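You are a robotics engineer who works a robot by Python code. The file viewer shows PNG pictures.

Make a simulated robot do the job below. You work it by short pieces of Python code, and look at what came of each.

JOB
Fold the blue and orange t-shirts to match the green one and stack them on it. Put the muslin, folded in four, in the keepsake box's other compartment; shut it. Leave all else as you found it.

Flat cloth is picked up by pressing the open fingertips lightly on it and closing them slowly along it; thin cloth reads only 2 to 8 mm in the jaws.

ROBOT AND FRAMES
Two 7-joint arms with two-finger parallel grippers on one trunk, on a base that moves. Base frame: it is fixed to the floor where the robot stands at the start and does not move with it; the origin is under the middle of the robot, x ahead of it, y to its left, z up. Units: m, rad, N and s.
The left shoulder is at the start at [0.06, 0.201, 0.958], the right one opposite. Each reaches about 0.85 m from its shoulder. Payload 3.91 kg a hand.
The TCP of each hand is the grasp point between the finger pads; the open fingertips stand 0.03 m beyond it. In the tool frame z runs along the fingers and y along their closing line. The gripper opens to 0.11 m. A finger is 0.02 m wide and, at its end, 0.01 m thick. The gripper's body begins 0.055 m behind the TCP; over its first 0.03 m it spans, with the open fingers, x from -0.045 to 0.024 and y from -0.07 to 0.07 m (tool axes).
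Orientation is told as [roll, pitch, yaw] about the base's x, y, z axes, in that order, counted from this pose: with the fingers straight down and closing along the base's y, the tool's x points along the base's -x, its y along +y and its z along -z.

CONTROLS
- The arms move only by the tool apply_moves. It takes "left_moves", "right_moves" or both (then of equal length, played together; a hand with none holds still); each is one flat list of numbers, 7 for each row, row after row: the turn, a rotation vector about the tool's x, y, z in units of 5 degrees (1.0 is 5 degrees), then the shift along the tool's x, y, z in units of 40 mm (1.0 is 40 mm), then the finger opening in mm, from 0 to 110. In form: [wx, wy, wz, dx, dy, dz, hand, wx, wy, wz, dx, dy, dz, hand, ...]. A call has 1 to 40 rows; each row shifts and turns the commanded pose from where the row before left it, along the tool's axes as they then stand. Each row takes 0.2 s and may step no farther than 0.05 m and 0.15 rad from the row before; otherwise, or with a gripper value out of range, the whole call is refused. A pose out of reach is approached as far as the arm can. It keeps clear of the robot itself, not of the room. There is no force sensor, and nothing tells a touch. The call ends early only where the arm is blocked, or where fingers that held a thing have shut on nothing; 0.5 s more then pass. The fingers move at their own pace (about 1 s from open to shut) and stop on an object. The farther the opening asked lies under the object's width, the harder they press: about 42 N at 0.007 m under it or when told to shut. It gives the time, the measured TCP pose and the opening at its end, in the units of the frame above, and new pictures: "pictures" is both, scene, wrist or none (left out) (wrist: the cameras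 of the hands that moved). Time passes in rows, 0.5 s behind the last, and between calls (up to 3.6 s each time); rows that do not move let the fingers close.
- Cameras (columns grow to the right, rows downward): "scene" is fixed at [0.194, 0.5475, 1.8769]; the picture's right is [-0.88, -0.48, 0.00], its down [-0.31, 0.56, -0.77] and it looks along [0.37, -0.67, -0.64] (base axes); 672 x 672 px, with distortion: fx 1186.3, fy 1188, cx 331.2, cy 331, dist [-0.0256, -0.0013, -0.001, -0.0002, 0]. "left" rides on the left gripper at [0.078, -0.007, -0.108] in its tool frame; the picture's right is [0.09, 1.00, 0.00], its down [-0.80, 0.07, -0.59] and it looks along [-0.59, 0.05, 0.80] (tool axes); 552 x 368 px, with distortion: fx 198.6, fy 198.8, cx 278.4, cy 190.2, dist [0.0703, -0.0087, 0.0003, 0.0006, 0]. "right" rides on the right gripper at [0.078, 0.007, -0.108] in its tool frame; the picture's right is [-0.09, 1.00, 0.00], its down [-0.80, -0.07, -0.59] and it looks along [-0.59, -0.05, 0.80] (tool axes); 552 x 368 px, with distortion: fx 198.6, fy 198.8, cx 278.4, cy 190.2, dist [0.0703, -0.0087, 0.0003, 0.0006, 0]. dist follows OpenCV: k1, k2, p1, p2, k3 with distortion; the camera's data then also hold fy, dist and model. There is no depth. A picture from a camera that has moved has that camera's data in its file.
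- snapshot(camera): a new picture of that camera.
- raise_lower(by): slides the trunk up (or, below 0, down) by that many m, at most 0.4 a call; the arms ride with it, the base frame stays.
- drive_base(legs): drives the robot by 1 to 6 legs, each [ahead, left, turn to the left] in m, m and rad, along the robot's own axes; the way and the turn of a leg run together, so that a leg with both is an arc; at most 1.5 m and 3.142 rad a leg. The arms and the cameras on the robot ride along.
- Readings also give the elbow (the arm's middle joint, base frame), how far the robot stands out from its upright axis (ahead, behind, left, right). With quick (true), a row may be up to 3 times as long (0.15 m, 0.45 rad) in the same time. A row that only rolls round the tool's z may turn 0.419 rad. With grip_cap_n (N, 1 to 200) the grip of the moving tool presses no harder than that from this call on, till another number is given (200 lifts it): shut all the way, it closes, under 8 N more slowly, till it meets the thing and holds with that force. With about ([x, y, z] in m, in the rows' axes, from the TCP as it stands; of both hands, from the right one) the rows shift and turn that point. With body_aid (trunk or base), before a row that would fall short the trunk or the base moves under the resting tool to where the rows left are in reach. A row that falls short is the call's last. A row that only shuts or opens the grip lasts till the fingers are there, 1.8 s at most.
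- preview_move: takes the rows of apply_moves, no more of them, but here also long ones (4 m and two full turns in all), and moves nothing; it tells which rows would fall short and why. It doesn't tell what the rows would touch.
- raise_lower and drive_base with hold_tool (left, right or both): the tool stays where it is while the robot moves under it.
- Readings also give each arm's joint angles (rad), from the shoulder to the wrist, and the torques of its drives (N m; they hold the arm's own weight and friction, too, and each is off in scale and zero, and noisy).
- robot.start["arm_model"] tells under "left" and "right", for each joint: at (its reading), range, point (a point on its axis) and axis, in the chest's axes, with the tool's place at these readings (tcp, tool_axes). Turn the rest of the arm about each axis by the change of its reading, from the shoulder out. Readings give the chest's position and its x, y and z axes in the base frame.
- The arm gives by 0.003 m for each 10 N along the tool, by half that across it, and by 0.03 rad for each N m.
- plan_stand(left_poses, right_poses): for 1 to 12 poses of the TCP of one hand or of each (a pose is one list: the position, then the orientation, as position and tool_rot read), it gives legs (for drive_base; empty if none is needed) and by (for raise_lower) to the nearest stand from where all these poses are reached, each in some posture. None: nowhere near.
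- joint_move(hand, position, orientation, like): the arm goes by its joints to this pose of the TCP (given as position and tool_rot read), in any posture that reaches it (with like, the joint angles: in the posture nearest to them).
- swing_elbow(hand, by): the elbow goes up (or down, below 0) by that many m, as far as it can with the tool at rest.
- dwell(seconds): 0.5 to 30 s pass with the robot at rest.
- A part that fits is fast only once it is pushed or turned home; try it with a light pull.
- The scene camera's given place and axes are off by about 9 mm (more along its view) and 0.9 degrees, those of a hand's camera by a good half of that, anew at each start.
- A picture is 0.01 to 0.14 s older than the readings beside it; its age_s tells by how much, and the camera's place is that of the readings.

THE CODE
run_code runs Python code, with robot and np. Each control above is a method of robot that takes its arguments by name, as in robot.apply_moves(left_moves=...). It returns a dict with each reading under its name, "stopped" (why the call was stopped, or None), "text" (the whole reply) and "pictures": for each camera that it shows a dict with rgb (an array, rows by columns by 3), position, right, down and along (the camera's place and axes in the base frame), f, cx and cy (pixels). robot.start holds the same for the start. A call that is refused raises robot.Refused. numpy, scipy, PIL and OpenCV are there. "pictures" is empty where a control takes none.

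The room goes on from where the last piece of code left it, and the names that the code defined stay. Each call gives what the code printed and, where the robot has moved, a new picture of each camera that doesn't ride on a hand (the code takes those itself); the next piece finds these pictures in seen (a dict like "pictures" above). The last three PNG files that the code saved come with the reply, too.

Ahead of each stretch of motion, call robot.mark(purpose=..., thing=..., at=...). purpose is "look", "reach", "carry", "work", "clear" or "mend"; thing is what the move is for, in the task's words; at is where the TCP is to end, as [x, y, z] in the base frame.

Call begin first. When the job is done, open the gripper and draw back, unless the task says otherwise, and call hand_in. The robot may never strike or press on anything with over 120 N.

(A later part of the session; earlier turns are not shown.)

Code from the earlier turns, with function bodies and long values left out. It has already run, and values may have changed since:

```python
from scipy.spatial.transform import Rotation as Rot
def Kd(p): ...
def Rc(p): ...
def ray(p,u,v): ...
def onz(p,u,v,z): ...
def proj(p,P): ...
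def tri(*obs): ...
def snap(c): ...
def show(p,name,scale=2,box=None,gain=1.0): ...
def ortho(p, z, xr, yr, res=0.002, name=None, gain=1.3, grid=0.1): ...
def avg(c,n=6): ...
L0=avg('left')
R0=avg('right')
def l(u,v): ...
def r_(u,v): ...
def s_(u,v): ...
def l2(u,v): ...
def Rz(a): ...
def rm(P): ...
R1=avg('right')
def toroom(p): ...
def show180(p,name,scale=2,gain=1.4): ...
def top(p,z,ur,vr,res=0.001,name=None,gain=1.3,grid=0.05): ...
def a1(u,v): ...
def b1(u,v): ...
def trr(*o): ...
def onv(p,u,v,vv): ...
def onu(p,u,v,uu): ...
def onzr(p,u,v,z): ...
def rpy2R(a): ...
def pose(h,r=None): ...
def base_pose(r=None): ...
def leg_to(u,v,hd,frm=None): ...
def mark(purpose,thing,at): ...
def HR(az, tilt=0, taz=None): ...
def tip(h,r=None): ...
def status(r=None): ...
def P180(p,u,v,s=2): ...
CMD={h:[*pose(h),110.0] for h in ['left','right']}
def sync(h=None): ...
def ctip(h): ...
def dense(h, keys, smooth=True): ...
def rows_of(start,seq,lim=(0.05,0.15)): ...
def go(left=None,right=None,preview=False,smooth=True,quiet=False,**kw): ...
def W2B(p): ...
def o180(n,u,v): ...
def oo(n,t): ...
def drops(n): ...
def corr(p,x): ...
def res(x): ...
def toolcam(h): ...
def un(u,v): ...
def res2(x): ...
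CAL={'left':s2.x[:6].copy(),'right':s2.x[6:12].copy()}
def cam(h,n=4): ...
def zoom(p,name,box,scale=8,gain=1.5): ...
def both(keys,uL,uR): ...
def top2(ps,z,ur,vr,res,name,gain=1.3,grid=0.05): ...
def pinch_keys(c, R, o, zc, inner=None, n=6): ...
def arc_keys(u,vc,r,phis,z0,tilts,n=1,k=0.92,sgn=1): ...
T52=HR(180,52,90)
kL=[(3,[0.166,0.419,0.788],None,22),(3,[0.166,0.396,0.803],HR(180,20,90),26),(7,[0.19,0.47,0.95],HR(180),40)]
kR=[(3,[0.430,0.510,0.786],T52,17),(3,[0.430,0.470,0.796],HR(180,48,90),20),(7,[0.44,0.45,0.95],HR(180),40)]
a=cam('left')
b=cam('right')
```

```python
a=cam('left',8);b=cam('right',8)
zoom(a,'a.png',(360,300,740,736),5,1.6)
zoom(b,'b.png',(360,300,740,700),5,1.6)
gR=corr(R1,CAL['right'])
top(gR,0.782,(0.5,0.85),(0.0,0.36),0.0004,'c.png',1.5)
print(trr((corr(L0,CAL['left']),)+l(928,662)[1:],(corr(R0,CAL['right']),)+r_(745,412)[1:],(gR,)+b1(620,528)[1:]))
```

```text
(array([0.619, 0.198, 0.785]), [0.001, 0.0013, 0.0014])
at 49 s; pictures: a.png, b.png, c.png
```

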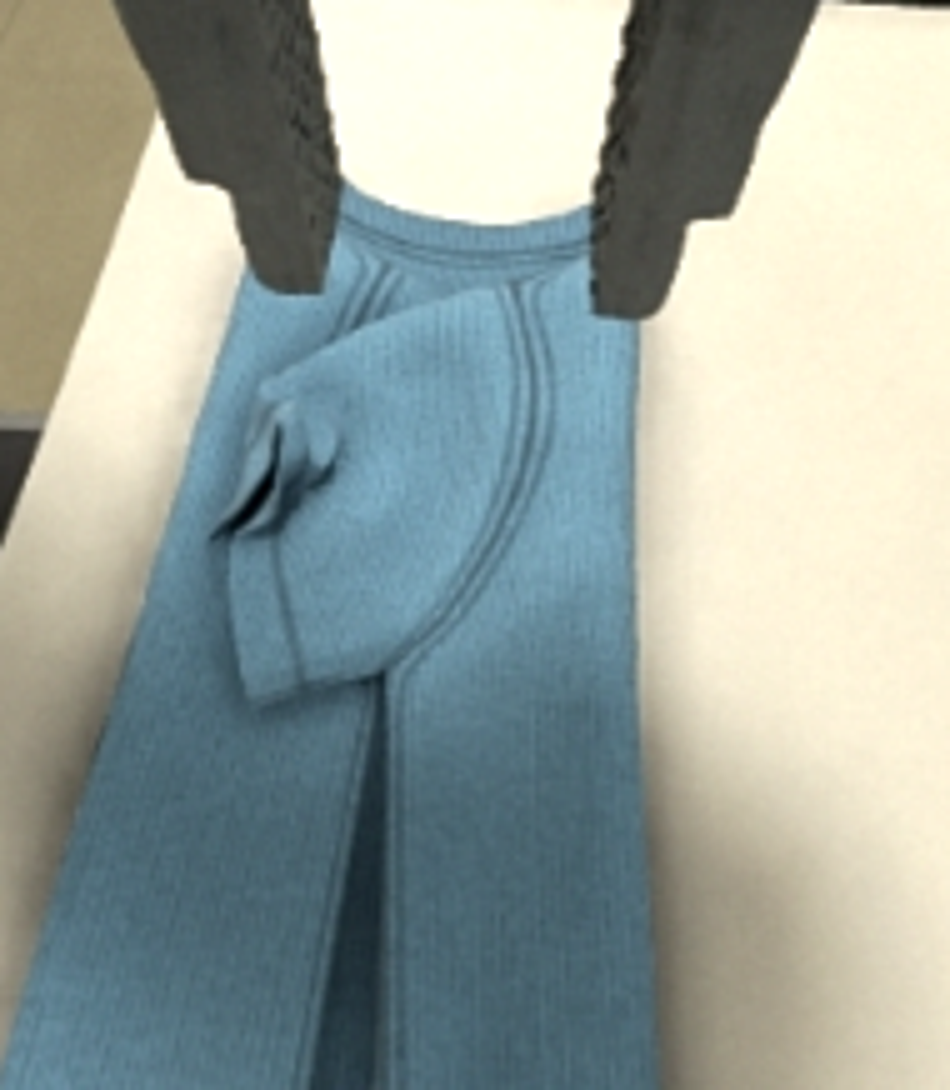

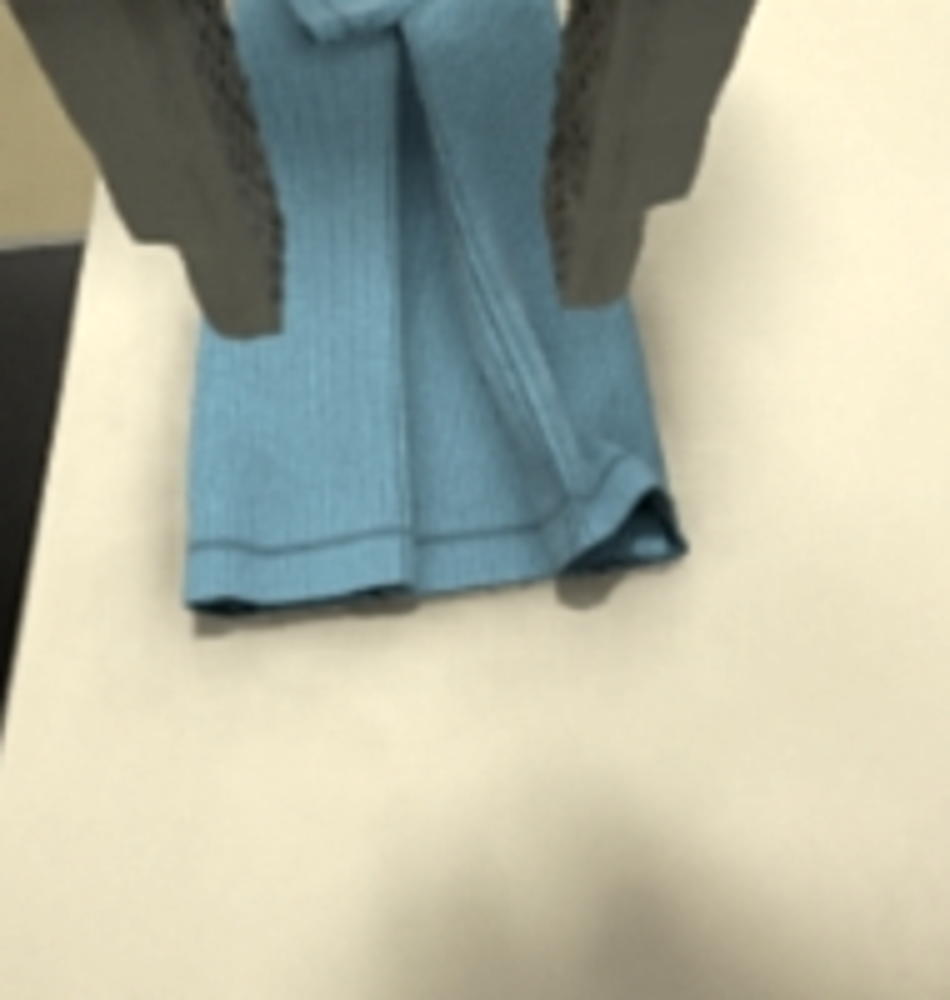

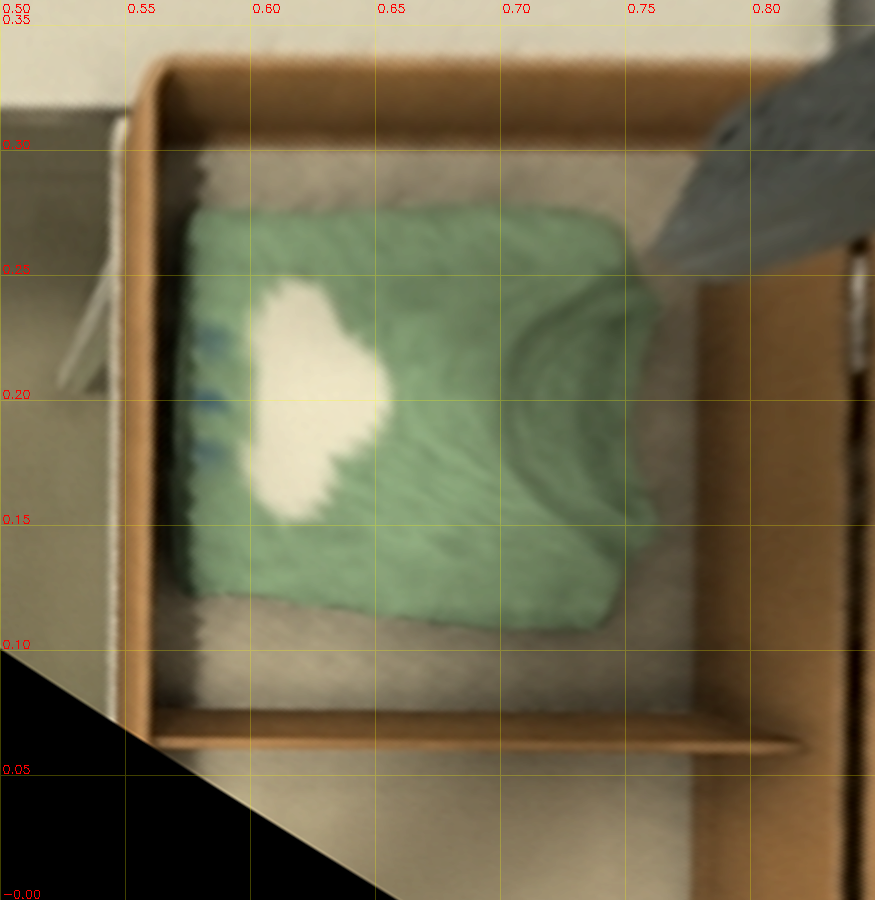

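```python
def boxpts(x0,x1,y0,y1,z0,z1,s=0.012):
    g=[np.linspace(a,b,max(2,int(np.ceil((b-a)/s))+1)) for a,b in ((x0,x1),(y0,y1),(z0,z1))]
    P=np.stack(np.meshgrid(*g,indexing='ij'),-1).reshape(-1,3)
    m=np.zeros(len(P),bool)
    for i in range(3): m|=(P[:,i]==g[i][0])|(P[:,i]==g[i][-1])
    return P[m]
def handpts(o):
    o=o/2000
    th=np.linspace(0,2*np.pi,20,endpoint=False)
    cyl=np.array([[r*np.cos(t),r*np.sin(t),z] for z,r in [(-0.12,.047),(-0.135,.047),(-0.15,.045),(-0.17,.06),(-0.19,.07),(-0.21,.07),(-0.23,.06),(-0.25,.035)] for t in th])
    return np.concatenate([boxpts(-.01,.01,o,o+.01,0.0,.03),boxpts(-.01,.01,-o-.01,-o,0.0,.03),boxpts(-.012,.012,o,o+.016,-.055,0),boxpts(-.012,.012,-o-.016,-o,-.055,0),
        boxpts(-.026,.026,-max(.056,o+.016),max(.056,o+.016),-.115,-.055),boxpts(-.047,-.026,-.03,.03,-.125,-.075),boxpts(.06,.105,-.028,.028,-.14,-.095),boxpts(.04,.07,-.01,.01,-.14,-.12),cyl])
from scipy.spatial import cKDTree
def obst(P):
    # distance of points to furniture (room frame), except the counter top
    def bd(lo,hi): return np.linalg.norm(np.maximum(np.maximum(np.array(lo)-P,P-np.array(hi)),0),axis=1).min()
    return {'medlid':bd([-.45,.675,.76],[-.085,.8,1.12]),'medcase':bd([-.45,.34,.7],[-.085,.69,.81]),'rail':bd([.02,.785,1.17],[.525,.9,1.2]),'muslin':bd([.135,.78,1.03],[.43,.82,1.2]) if MUS[0] else 1,
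            'wallB':bd([-1,.9,0],[1,1,2]),'wallR':bd([.86,-1,0],[1,1,2]),'lid':bd([.797,-.135,.835],[.87,.315,1.09]),
            'boxF':bd([.55,-.13,.76],[.556,.313,.837]),'boxL':bd([.55,.305,.76],[.795,.313,.837]),'boxR':bd([.55,-.132,.76],[.795,-.124,.837]),'boxB':bd([.787,-.13,.76],[.795,.313,.837]),'div':bd([.55,.07,.76],[.795,.077,.825])}
MUS=[True]
def check(left=None,right=None,smooth=True):
    S={h:(dense(h,k,smooth) if k else [tuple(CMD[h])]) for h,k in [('left',left),('right',right)]}
    n=max(len(s) for s in S.values());out={};dm=(9,0)
    for i in range(n):
        W={}
        for h,s in S.items():
            p,R,o=s[min(i,len(s)-1)];H=handpts(o);W[h]=p+H@R.T
            d=obst(W[h]); nf=W[h][H[:,2]<-0.05]; m=(nf[:,1]>0.32)
            d['table(body)']=nf[m,2].min()-0.76 if m.any() else 1
            for k,v in d.items():
                if v<out.get((h,k),(0.04,))[0]: out[(h,k)]=(round(float(v),3),i)
        d=cKDTree(W['left']).query(W['right'])[0].min()
        if d<dm[0]: dm=(round(float(d),3),i)
    print('hands',dm,out)
def RY(a): # lean the fingers toward +u by a deg
    return Rot.from_rotvec([0,-np.radians(a),0]).as_matrix()
NEAR=HR(90,15,90);FAR=HR(90,14,270)
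cN=[0.422,0.392];cF=[0.422,0.507]
kR=[(11,[0.425,0.385,0.83],NEAR,36),(4,[*cN,0.79],NEAR,36),(3,[*cN,0.7635],NEAR,36)]
kL=[(7,[0.27,0.53,0.90],HR(122,10,270),36),(5,[0.405,0.515,0.83],FAR,36),(3,[*cF,0.79],FAR,36),(3,[*cF,0.7635],FAR,36)]
check(kL,kR);go(kL,kR,preview=True)
def foldkeys(v,R0,u0,u1,z0,z1,H,tend,phis=(15,35,60,85,110,135,158,180),n=2):
    c=(u0+u1)/2;r=(u0-u1)/2
    return [(n,[c+r*np.cos(np.radians(f)),v,z0+(z1-z0)*f/180+H*np.sin(np.radians(f))],RY(tend*min(1,f/150))@R0,0) for f in phis]
fL=foldkeys(0.507,FAR,0.422,0.123,0.765,0.79,0.125,28);fR=foldkeys(0.392,NEAR,0.422,0.123,0.765,0.79,0.125,28)
check(kL+fL,kR+fR);go(kL+fL,kR+fR,preview=True)
```

```text
hands (0.033, 16) {}
every row is in reach
hands (0.033, 14) {}
every row is in reach
at 49 s; pictures: scene
```

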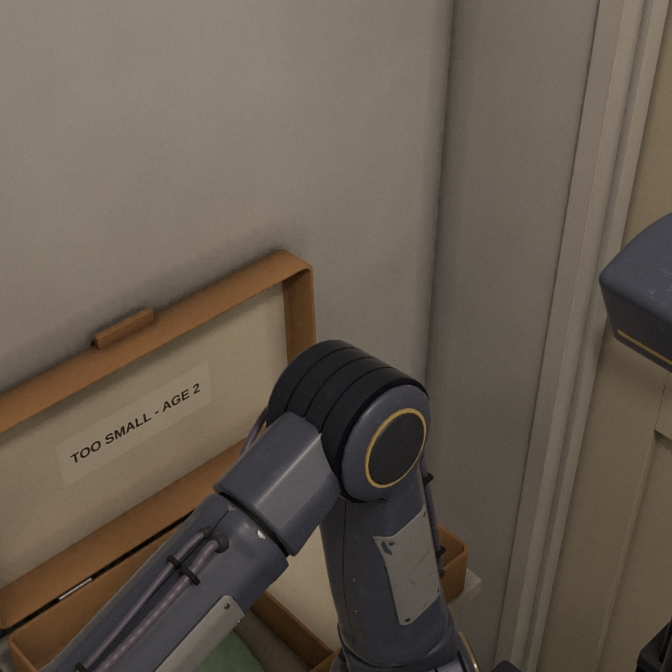

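```python
mark('reach','blue t-shirt',[0.422,0.45,0.79])
go(kL,kR)
a=cam('left');b=cam('right')
show180(a,'a.png');show180(b,'b.png')
```

```text
left err mm [ 0.2 -0.9  2.3] deg [0.  0.1 0.2]
right err mm [-0.2 -0.5  2.6] deg [0.2 0.3 0.1]
t 53.1 stopped None base [0.215 0.052] 90.4 chest z 0.9575 out [0.57, 0.29, 0.3, 0.3]
left tip [0.4221 0.5062 0.7658] z [-0.   -0.24 -0.97] -x [-0.    0.97 -0.24] open 0.0354 elbow [0.209 0.352 1.083]
    q [-0.761, 1.424, -0.103, 0.674, 0.01, 1.459, 0.761] tq [-5.43, -20.75, 0.41, -5.26, 0.18, 0.03, 0.02]
right tip [0.4217 0.3916 0.7661] z [-0.    0.26 -0.97] -x [0.   0.97 0.26] open 0.0361 elbow [0.433 0.208 1.281]
    q [-0.761, 0.405, -0.846, 2.452, -0.255, 0.134, 0.206] tq [-2.25, -3.61, 0.66, -0.42, -0.14, 0.23, -0.07]
at 53 s; pictures: scene, a.png, b.png
```

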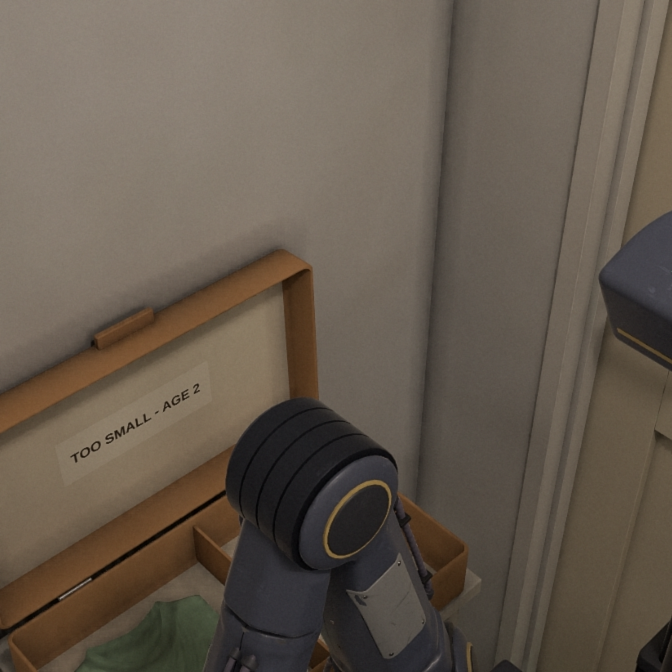

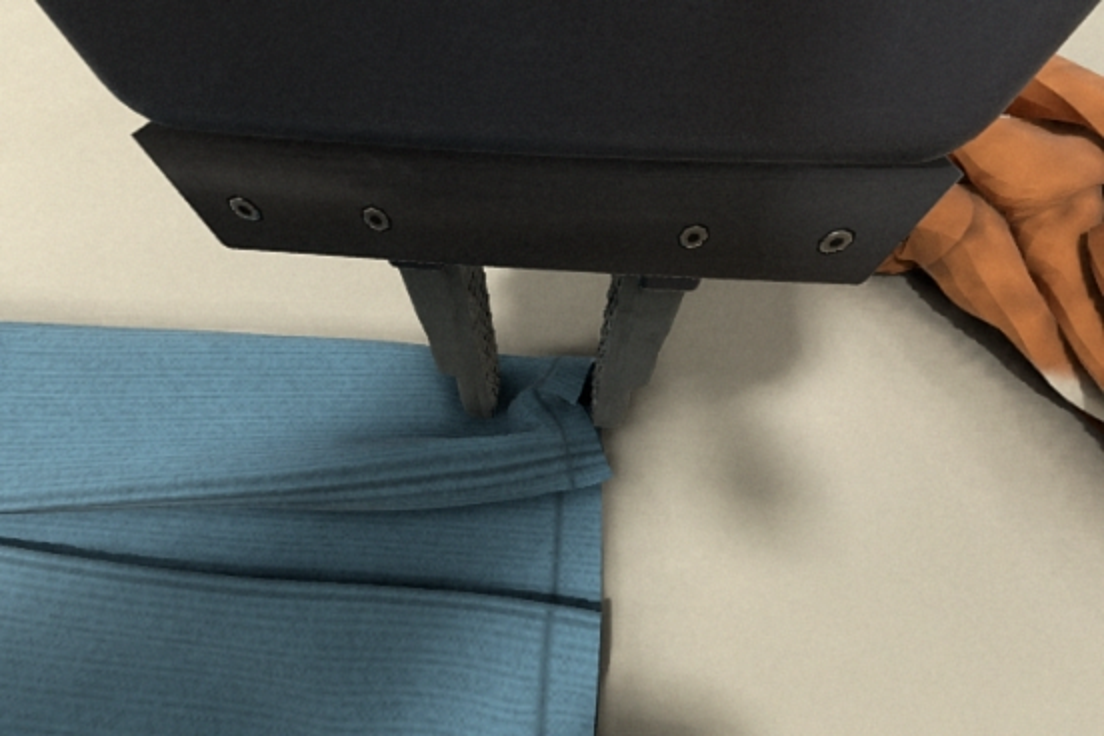

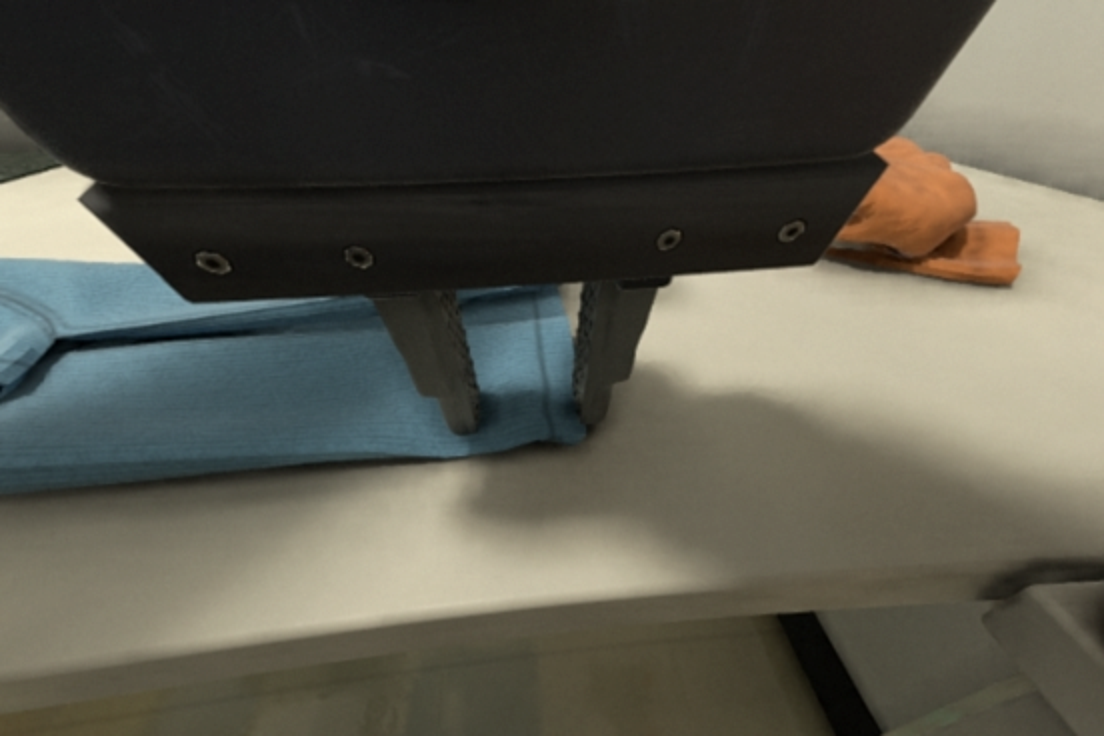

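```python
mark('work','blue t-shirt',[0.422,0.45,0.79])
go(pinch_keys(cF,FAR,36,0.7632),pinch_keys(cN,NEAR,36,0.7636))
a=cam('left');b=cam('right')
show180(a,'a.png');show180(b,'b.png')
```

```text
left err mm [ 0.  -0.1  2.6] deg [-0.2 -0.1  0.2]
right err mm [-0.9 -0.2  2.7] deg [0.1 0.  0.3]
t 61.3 stopped None base [0.215 0.052] 90.4 chest z 0.9575 out [0.57, 0.29, 0.3, 0.3]
left tip [0.4221 0.5068 0.7658] z [ 0.   -0.25 -0.97] -x [-0.    0.97 -0.25] open 0.0034 elbow [0.208 0.353 1.082]
    q [-0.757, 1.426, -0.101, 0.67, 0.014, 1.461, 0.759] tq [-5.19, -20.42, 0.33, -4.78, 0.09, -0.02, 0.02]
right tip [0.4211 0.3918 0.7663] z [-0.    0.26 -0.97] -x [-0.01  0.97  0.26] open 0.0072 elbow [0.429 0.208 1.281]
    q [-0.773, 0.412, -0.853, 2.45, -0.255, 0.14, 0.211] tq [-1.72, -3.13, 0.27, -0.78, -0.13, 0.32, -0.04]
at 61 s; pictures: scene, a.png, b.png
```

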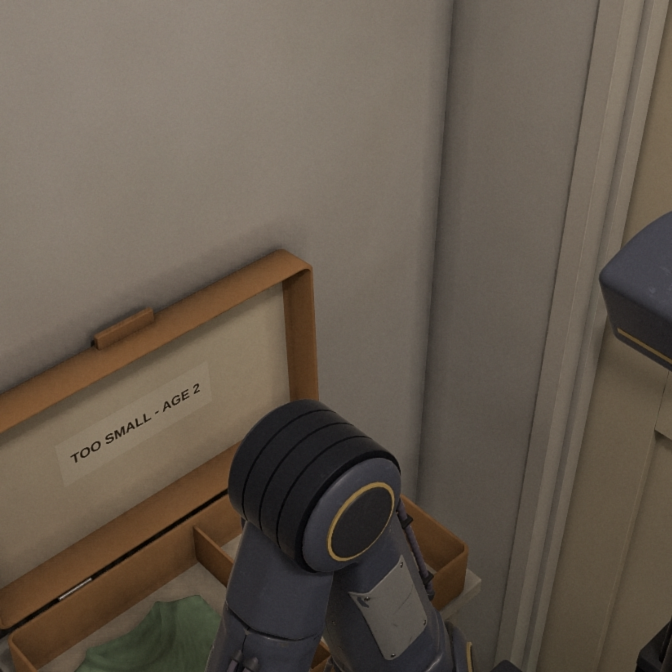

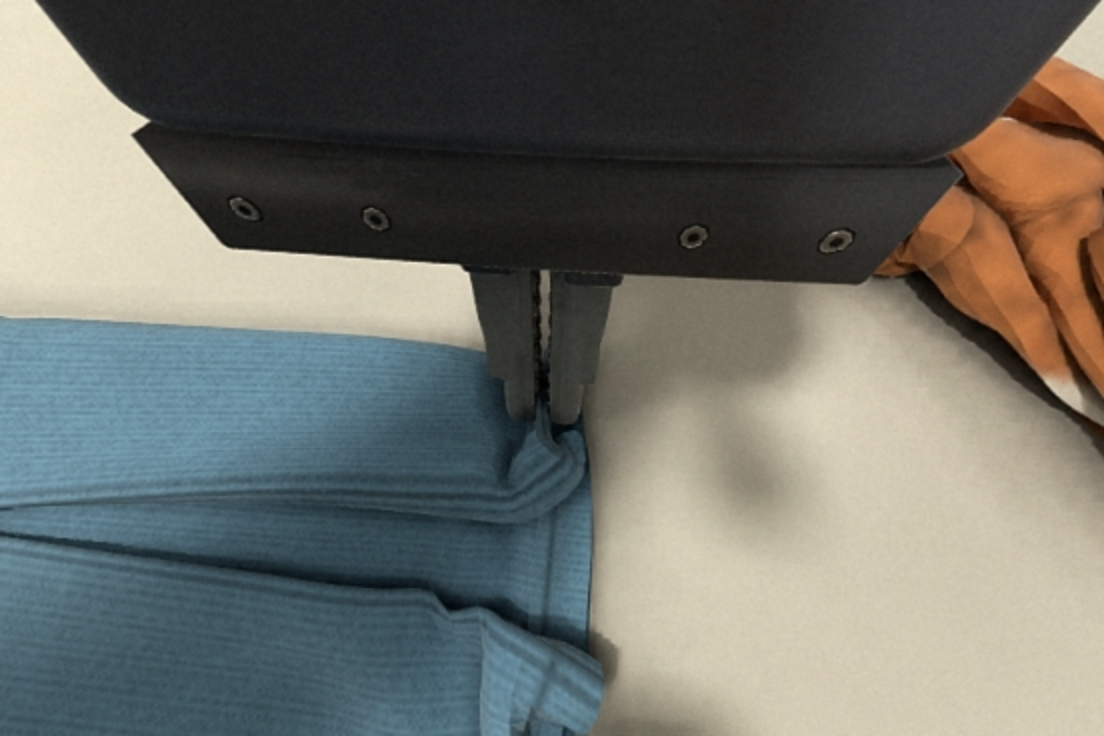

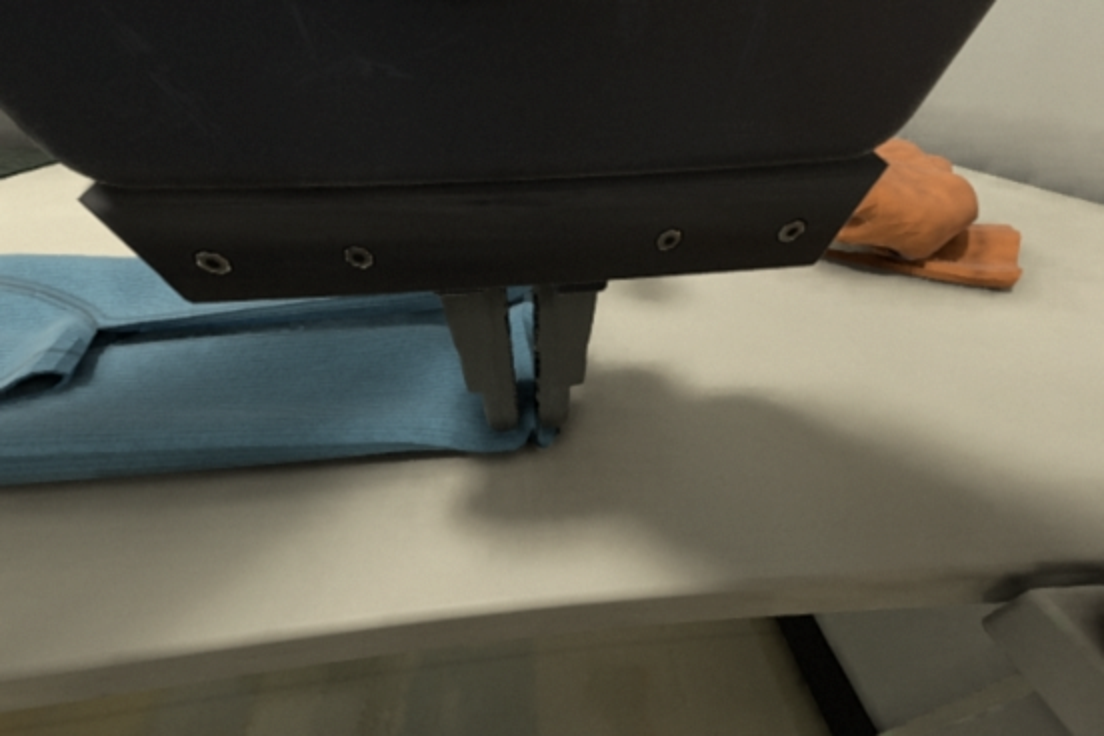

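```python
mark('work','blue t-shirt',[0.12,0.45,0.82])
fL=foldkeys(0.510,FAR,0.422,0.123,0.765,0.79,0.130,28,phis=(15,35,60,85,110));fR=foldkeys(0.392,NEAR,0.422,0.123,0.765,0.79,0.130,28,phis=(15,35,60,85,110))
go(fL,fR)
a=cam('left');b=cam('right')
show180(a,'a.png');show180(b,'b.png')
top2([a,b],0.768,(0.0,0.4),(0.3,0.62),0.0006,'c.png',1.4)
```

```text
left err mm [-1.2 -1.1  0.7] deg [-0.1  0.   0.2]
right err mm [-0.1 -0.3  1.2] deg [-0.  -0.  -0.2]
t 64.4 stopped None base [0.215 0.052] 90.4 chest z 0.9573 out [0.57, 0.29, 0.29, 0.29]
left tip [0.2201 0.5089 0.9031] z [ 0.34 -0.24 -0.91] -x [ 0.08  0.97 -0.23] open 0.0032 elbow [-1.000e-03  3.100e-01  1.229e+00]
    q [-0.393, 0.702, -0.026, 1.386, 0.117, 1.286, 0.323] tq [-5.72, -15.43, 2.2, -5.53, 0.58, 0.1, 0.04]
right tip [0.2213 0.3917 0.9037] z [ 0.34  0.26 -0.9 ] -x [-0.09  0.97  0.24] open 0.0062 elbow [0.276 0.09  1.266]
    q [-1.655, 0.77, -0.974, 1.885, -0.089, 1.065, 0.712] tq [-1.73, -8.91, -1.63, -5.06, -0.54, 0.15, -0.1]
at 64 s; pictures: scene, a.png, b.png, c.png
```

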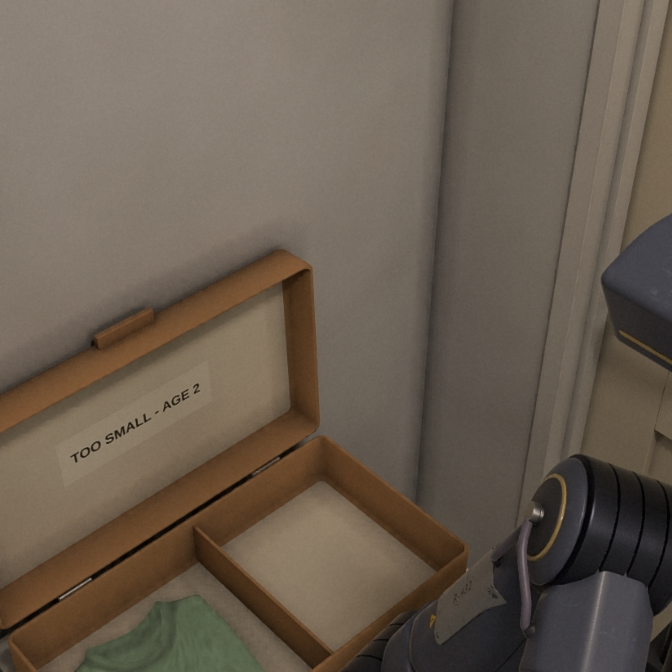

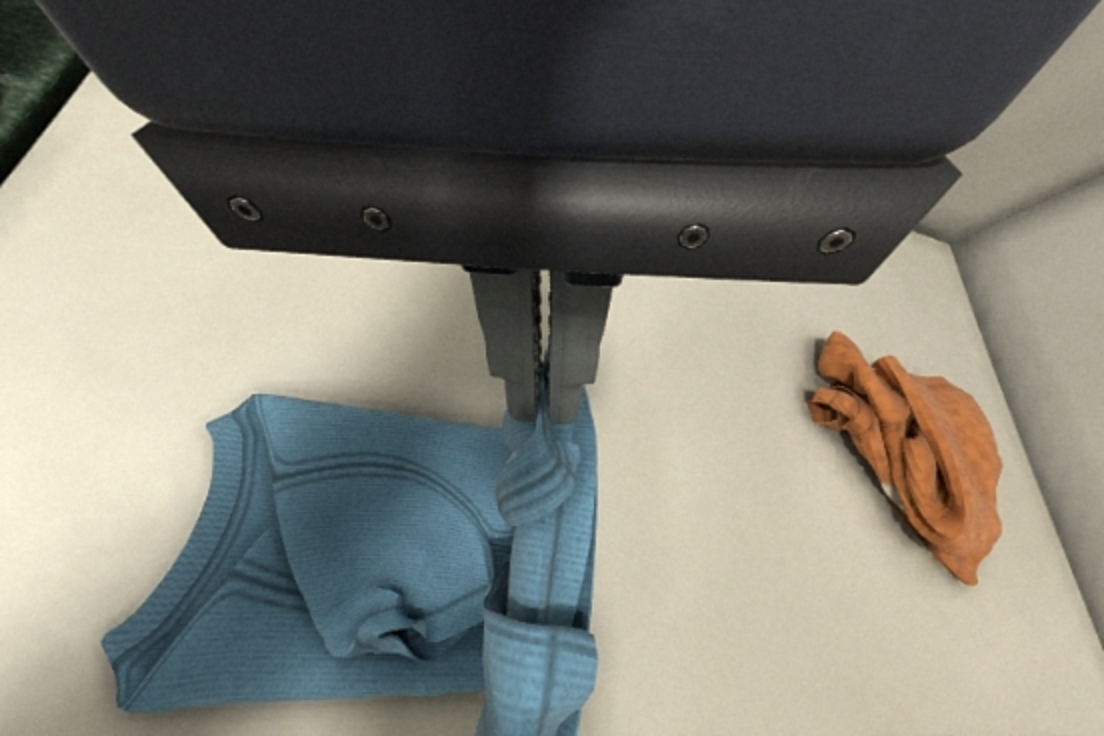

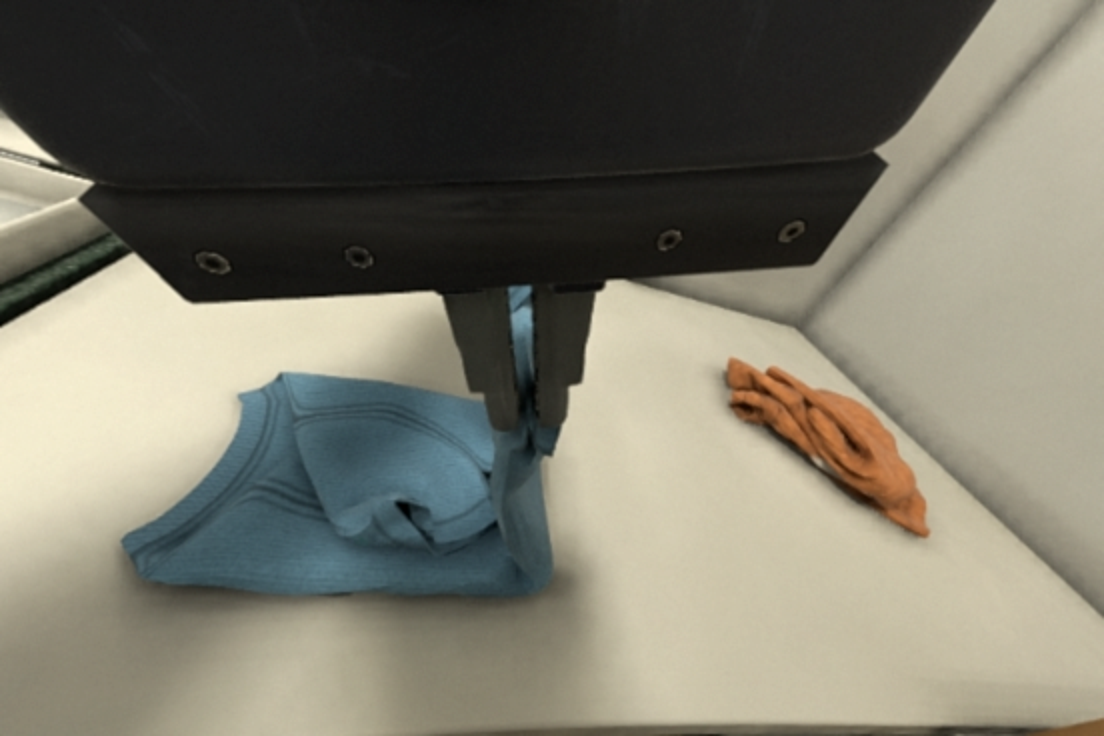

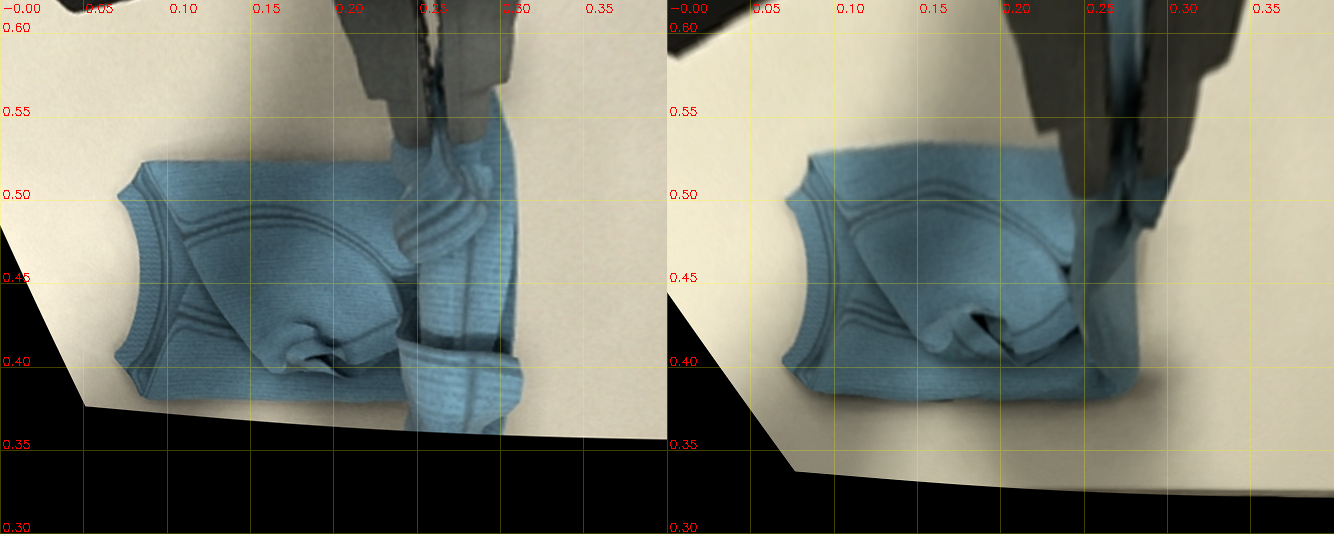

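```python
fL=foldkeys(0.513,FAR,0.422,0.124,0.765,0.789,0.130,28,phis=(135,158,180));fR=foldkeys(0.393,NEAR,0.422,0.124,0.765,0.789,0.130,28,phis=(135,158,180))
check(fL,fR)
go(fL,fR)
a=cam('left');b=cam('right')
show180(a,'a.png');show180(b,'b.png')
top2([a,b],0.775,(0.0,0.4),(0.3,0.62),0.0006,'c.png',1.4)
```

```text
hands (0.037, 0) {}
left err mm [-0.2 -0.5  0.7] deg [-0.   0.2  0.1]
right err mm [-0.2 -0.3  0.9] deg [-0.1  0.1  0.2]
t 66.8 stopped None base [0.215 0.052] 90.4 chest z 0.9573 out [0.57, 0.29, 0.34, 0.29]
left tip [0.1237 0.5125 0.7896] z [ 0.45 -0.24 -0.86] -x [ 0.11  0.97 -0.21] open 0.0032 elbow [-0.061  0.341  1.192]
    q [-0.065, 0.763, -0.021, 1.567, 0.178, 1.058, -0.08] tq [-5.97, -16.09, 2.54, -4.2, 0.58, 0.2, 0.03]
right tip [0.1238 0.3927 0.7899] z [ 0.45  0.26 -0.85] -x [-0.12  0.97  0.23] open 0.0062 elbow [0.164 0.132 1.185]
    q [-1.496, 1.182, -0.667, 1.604, -0.042, 1.065, 0.923] tq [-2.37, -15.0, -2.19, -3.54, -0.53, 0.3, -0.05]
at 67 s; pictures: scene, a.png, b.png, c.png
```

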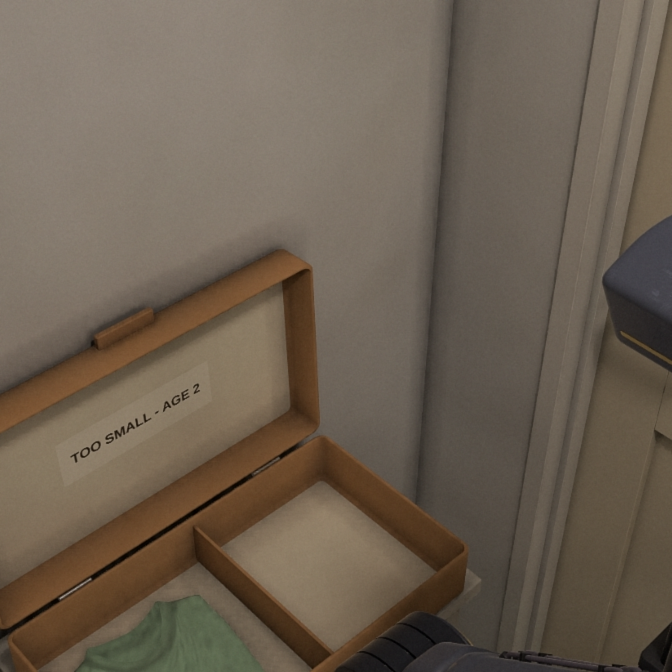

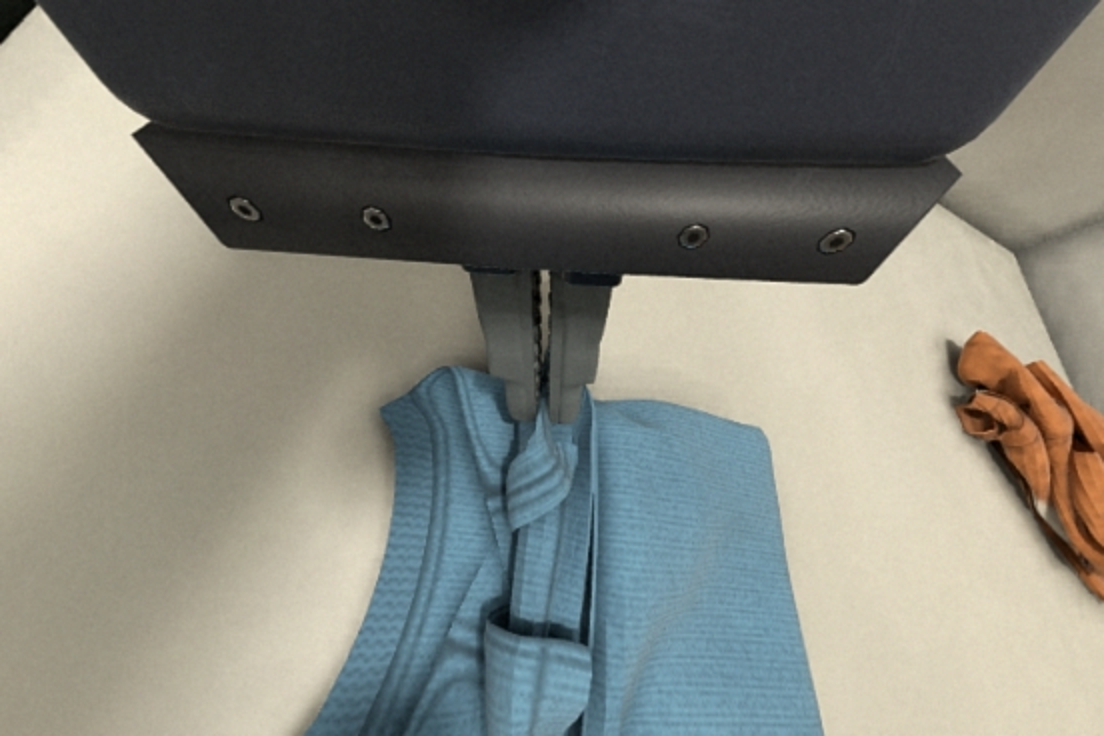

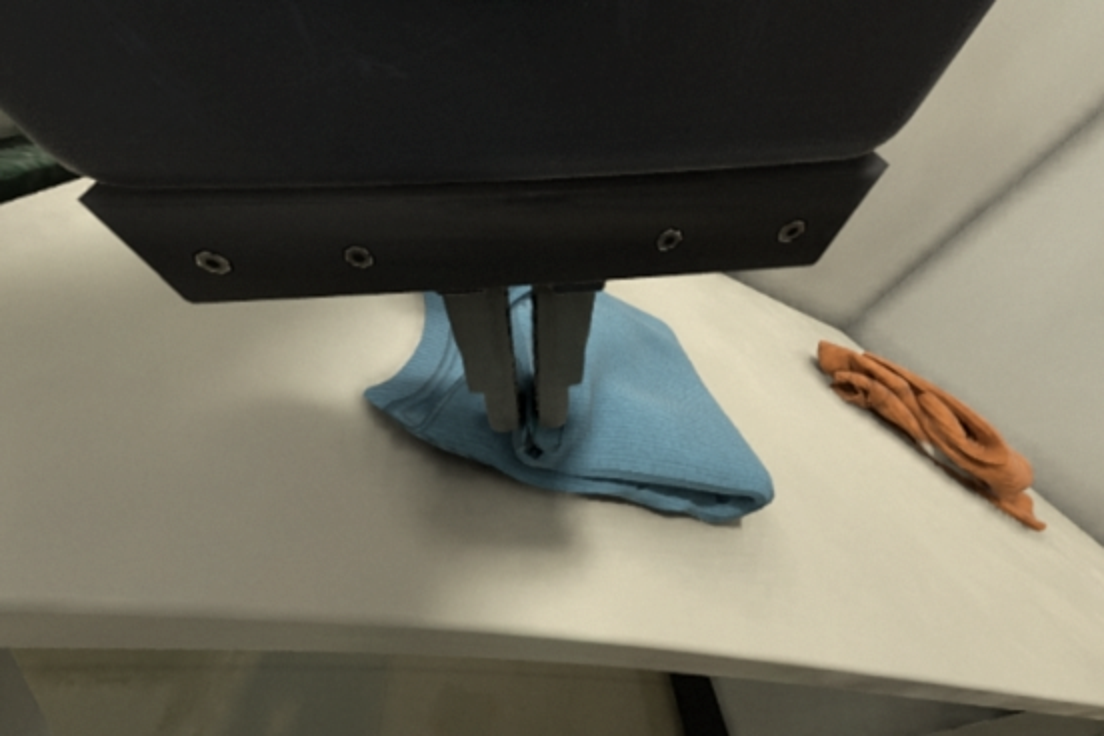

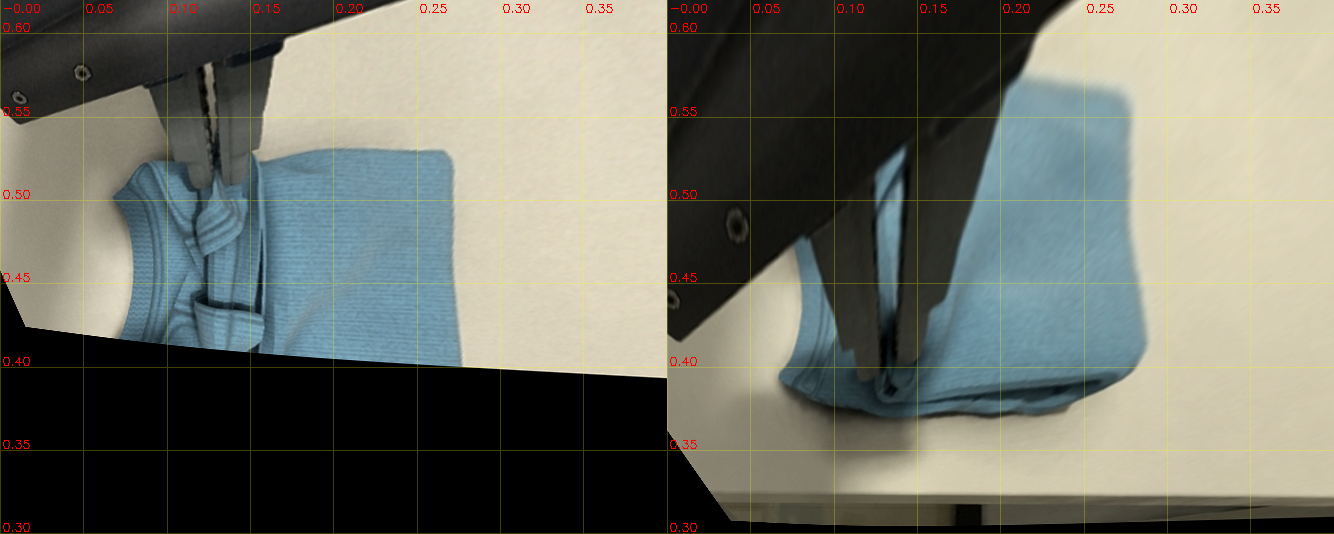

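```python
mark('clear','blue t-shirt',[0.22,0.45,0.92])
def rel(v,R0): return [(3,[0.120,v,0.790],None,18),(3,[0.104,v,0.808],RY(30)@R0,22),(2,[0.11,v,0.85],RY(22)@R0,34),(5,[0.215,v,0.89],R0,44)]
go(rel(0.513,FAR),rel(0.393,NEAR))
a=cam('left');b=cam('right')
show180(b,'b.png')
top2([a,b],0.778,(0.0,0.4),(0.3,0.62),0.0006,'c.png',1.4)
```

```text
left err mm [-0.7 -1.2  0.9] deg [0.1 0.1 0.2]
right err mm [ 0.7 -0.7  1. ] deg [0.2 0.1 0. ]
t 71.0 stopped None base [0.215 0.052] 90.4 chest z 0.9571 out [0.58, 0.29, 0.3, 0.29]
left tip [0.2143 0.5119 0.8909] z [-0.   -0.24 -0.97] -x [-0.    0.97 -0.24] open 0.0451 elbow [0.056 0.317 1.219]
    q [-0.572, 0.824, -0.124, 1.248, -0.101, 1.454, 0.541] tq [-5.53, -17.07, 1.25, -5.49, 0.22, 0.2, 0.01]
right tip [0.2157 0.3924 0.891 ] z [-0.    0.26 -0.97] -x [0.   0.97 0.26] open 0.0451 elbow [0.367 0.118 1.292]
    q [-1.525, 0.489, -0.859, 2.059, -0.105, 0.773, 0.757] tq [-1.93, -5.79, 0.23, -5.41, -0.22, -0.26, -0.03]
at 71 s; pictures: scene, b.png, c.png
```

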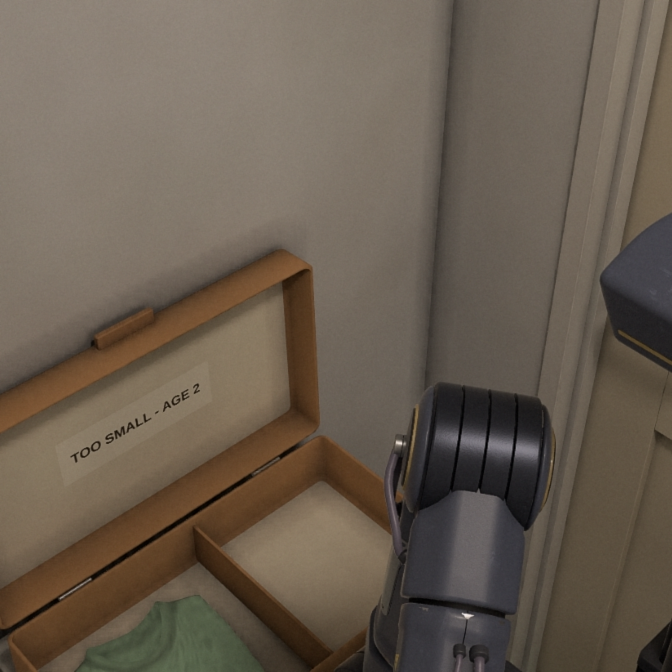

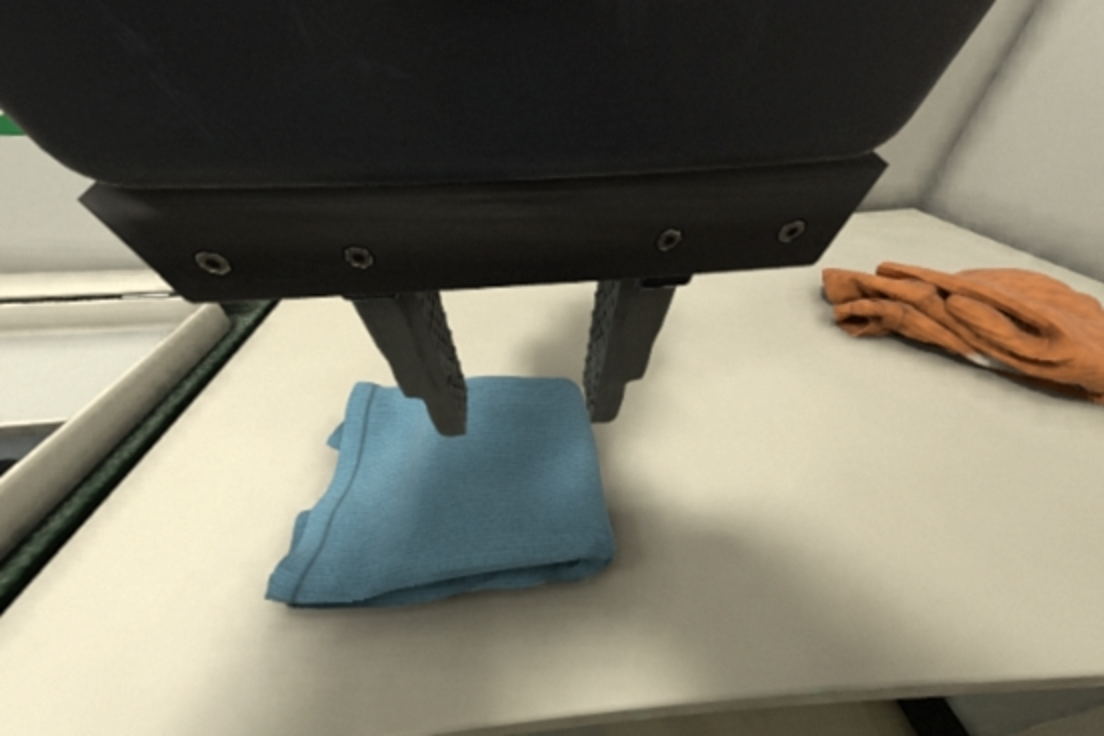

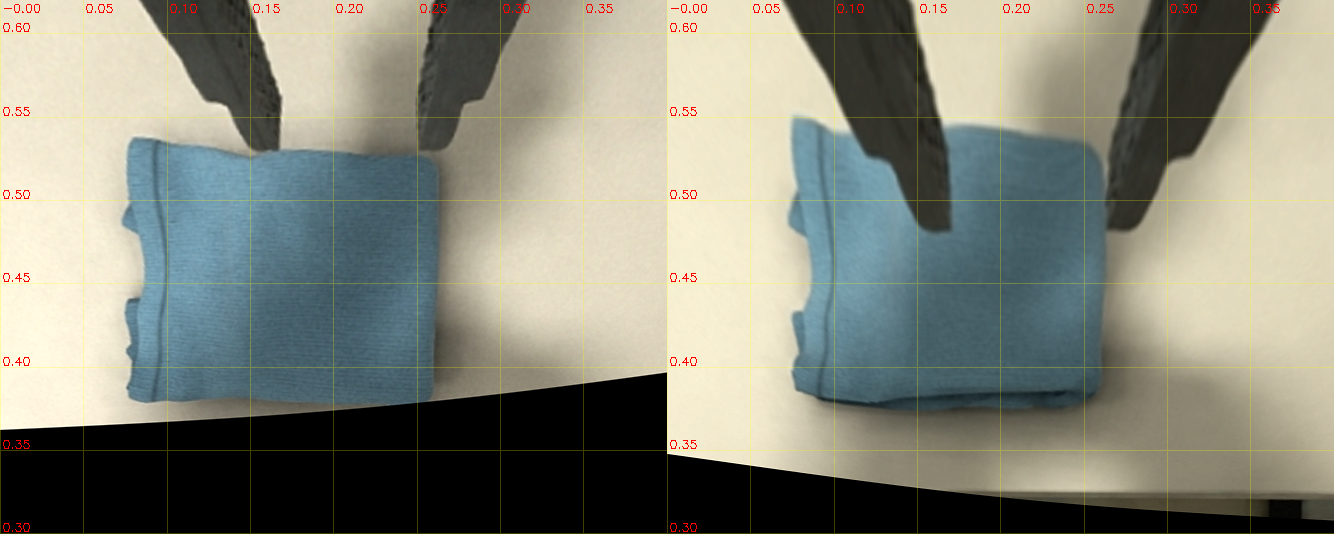

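```python
N5=RY(-5)@NEAR;F5=RY(-5)@FAR
cN=[0.246,0.397];cF=[0.247,0.509]
mark('reach','blue t-shirt',[0.246,0.453,0.797])
kR=[(4,[0.247,0.397,0.81],N5,44),(4,[*cN,0.7655],N5,44)];kL=[(4,[0.248,0.509,0.81],F5,44),(4,[*cF,0.7655],F5,44)]
check(kL,kR);go(kL,kR)
a=cam('left');b=cam('right')
show180(a,'a.png');show180(b,'b.png')
```

```text
hands (0.03, 3) {}
left err mm [-0.1 -0.5  2.4] deg [0.1 0.1 0.2]
right err mm [ 0.7 -0.6  2.5] deg [0.2 0.2 0.1]
t 73.0 stopped None base [0.215 0.052] 90.4 chest z 0.9573 out [0.57, 0.29, 0.3, 0.3]
left tip [0.2469 0.5086 0.7679] z [-0.08 -0.24 -0.97] -x [-0.02  0.97 -0.24] open 0.0451 elbow [0.11  0.354 1.167]
    q [-0.597, 1.072, -0.143, 1.269, -0.133, 1.237, 0.621] tq [-5.2, -16.69, 0.46, -4.37, 0.03, 0.14, 0.0]
right tip [0.2466 0.3965 0.7681] z [-0.09  0.26 -0.96] -x [0.02 0.97 0.26] open 0.0451 elbow [0.326 0.202 1.271]
    q [-1.117, 0.668, -0.62, 2.292, 0.024, 0.204, 0.567] tq [-2.43, -7.23, 0.8, -1.7, -0.13, -0.06, -0.11]
at 73 s; pictures: scene, a.png, b.png
```

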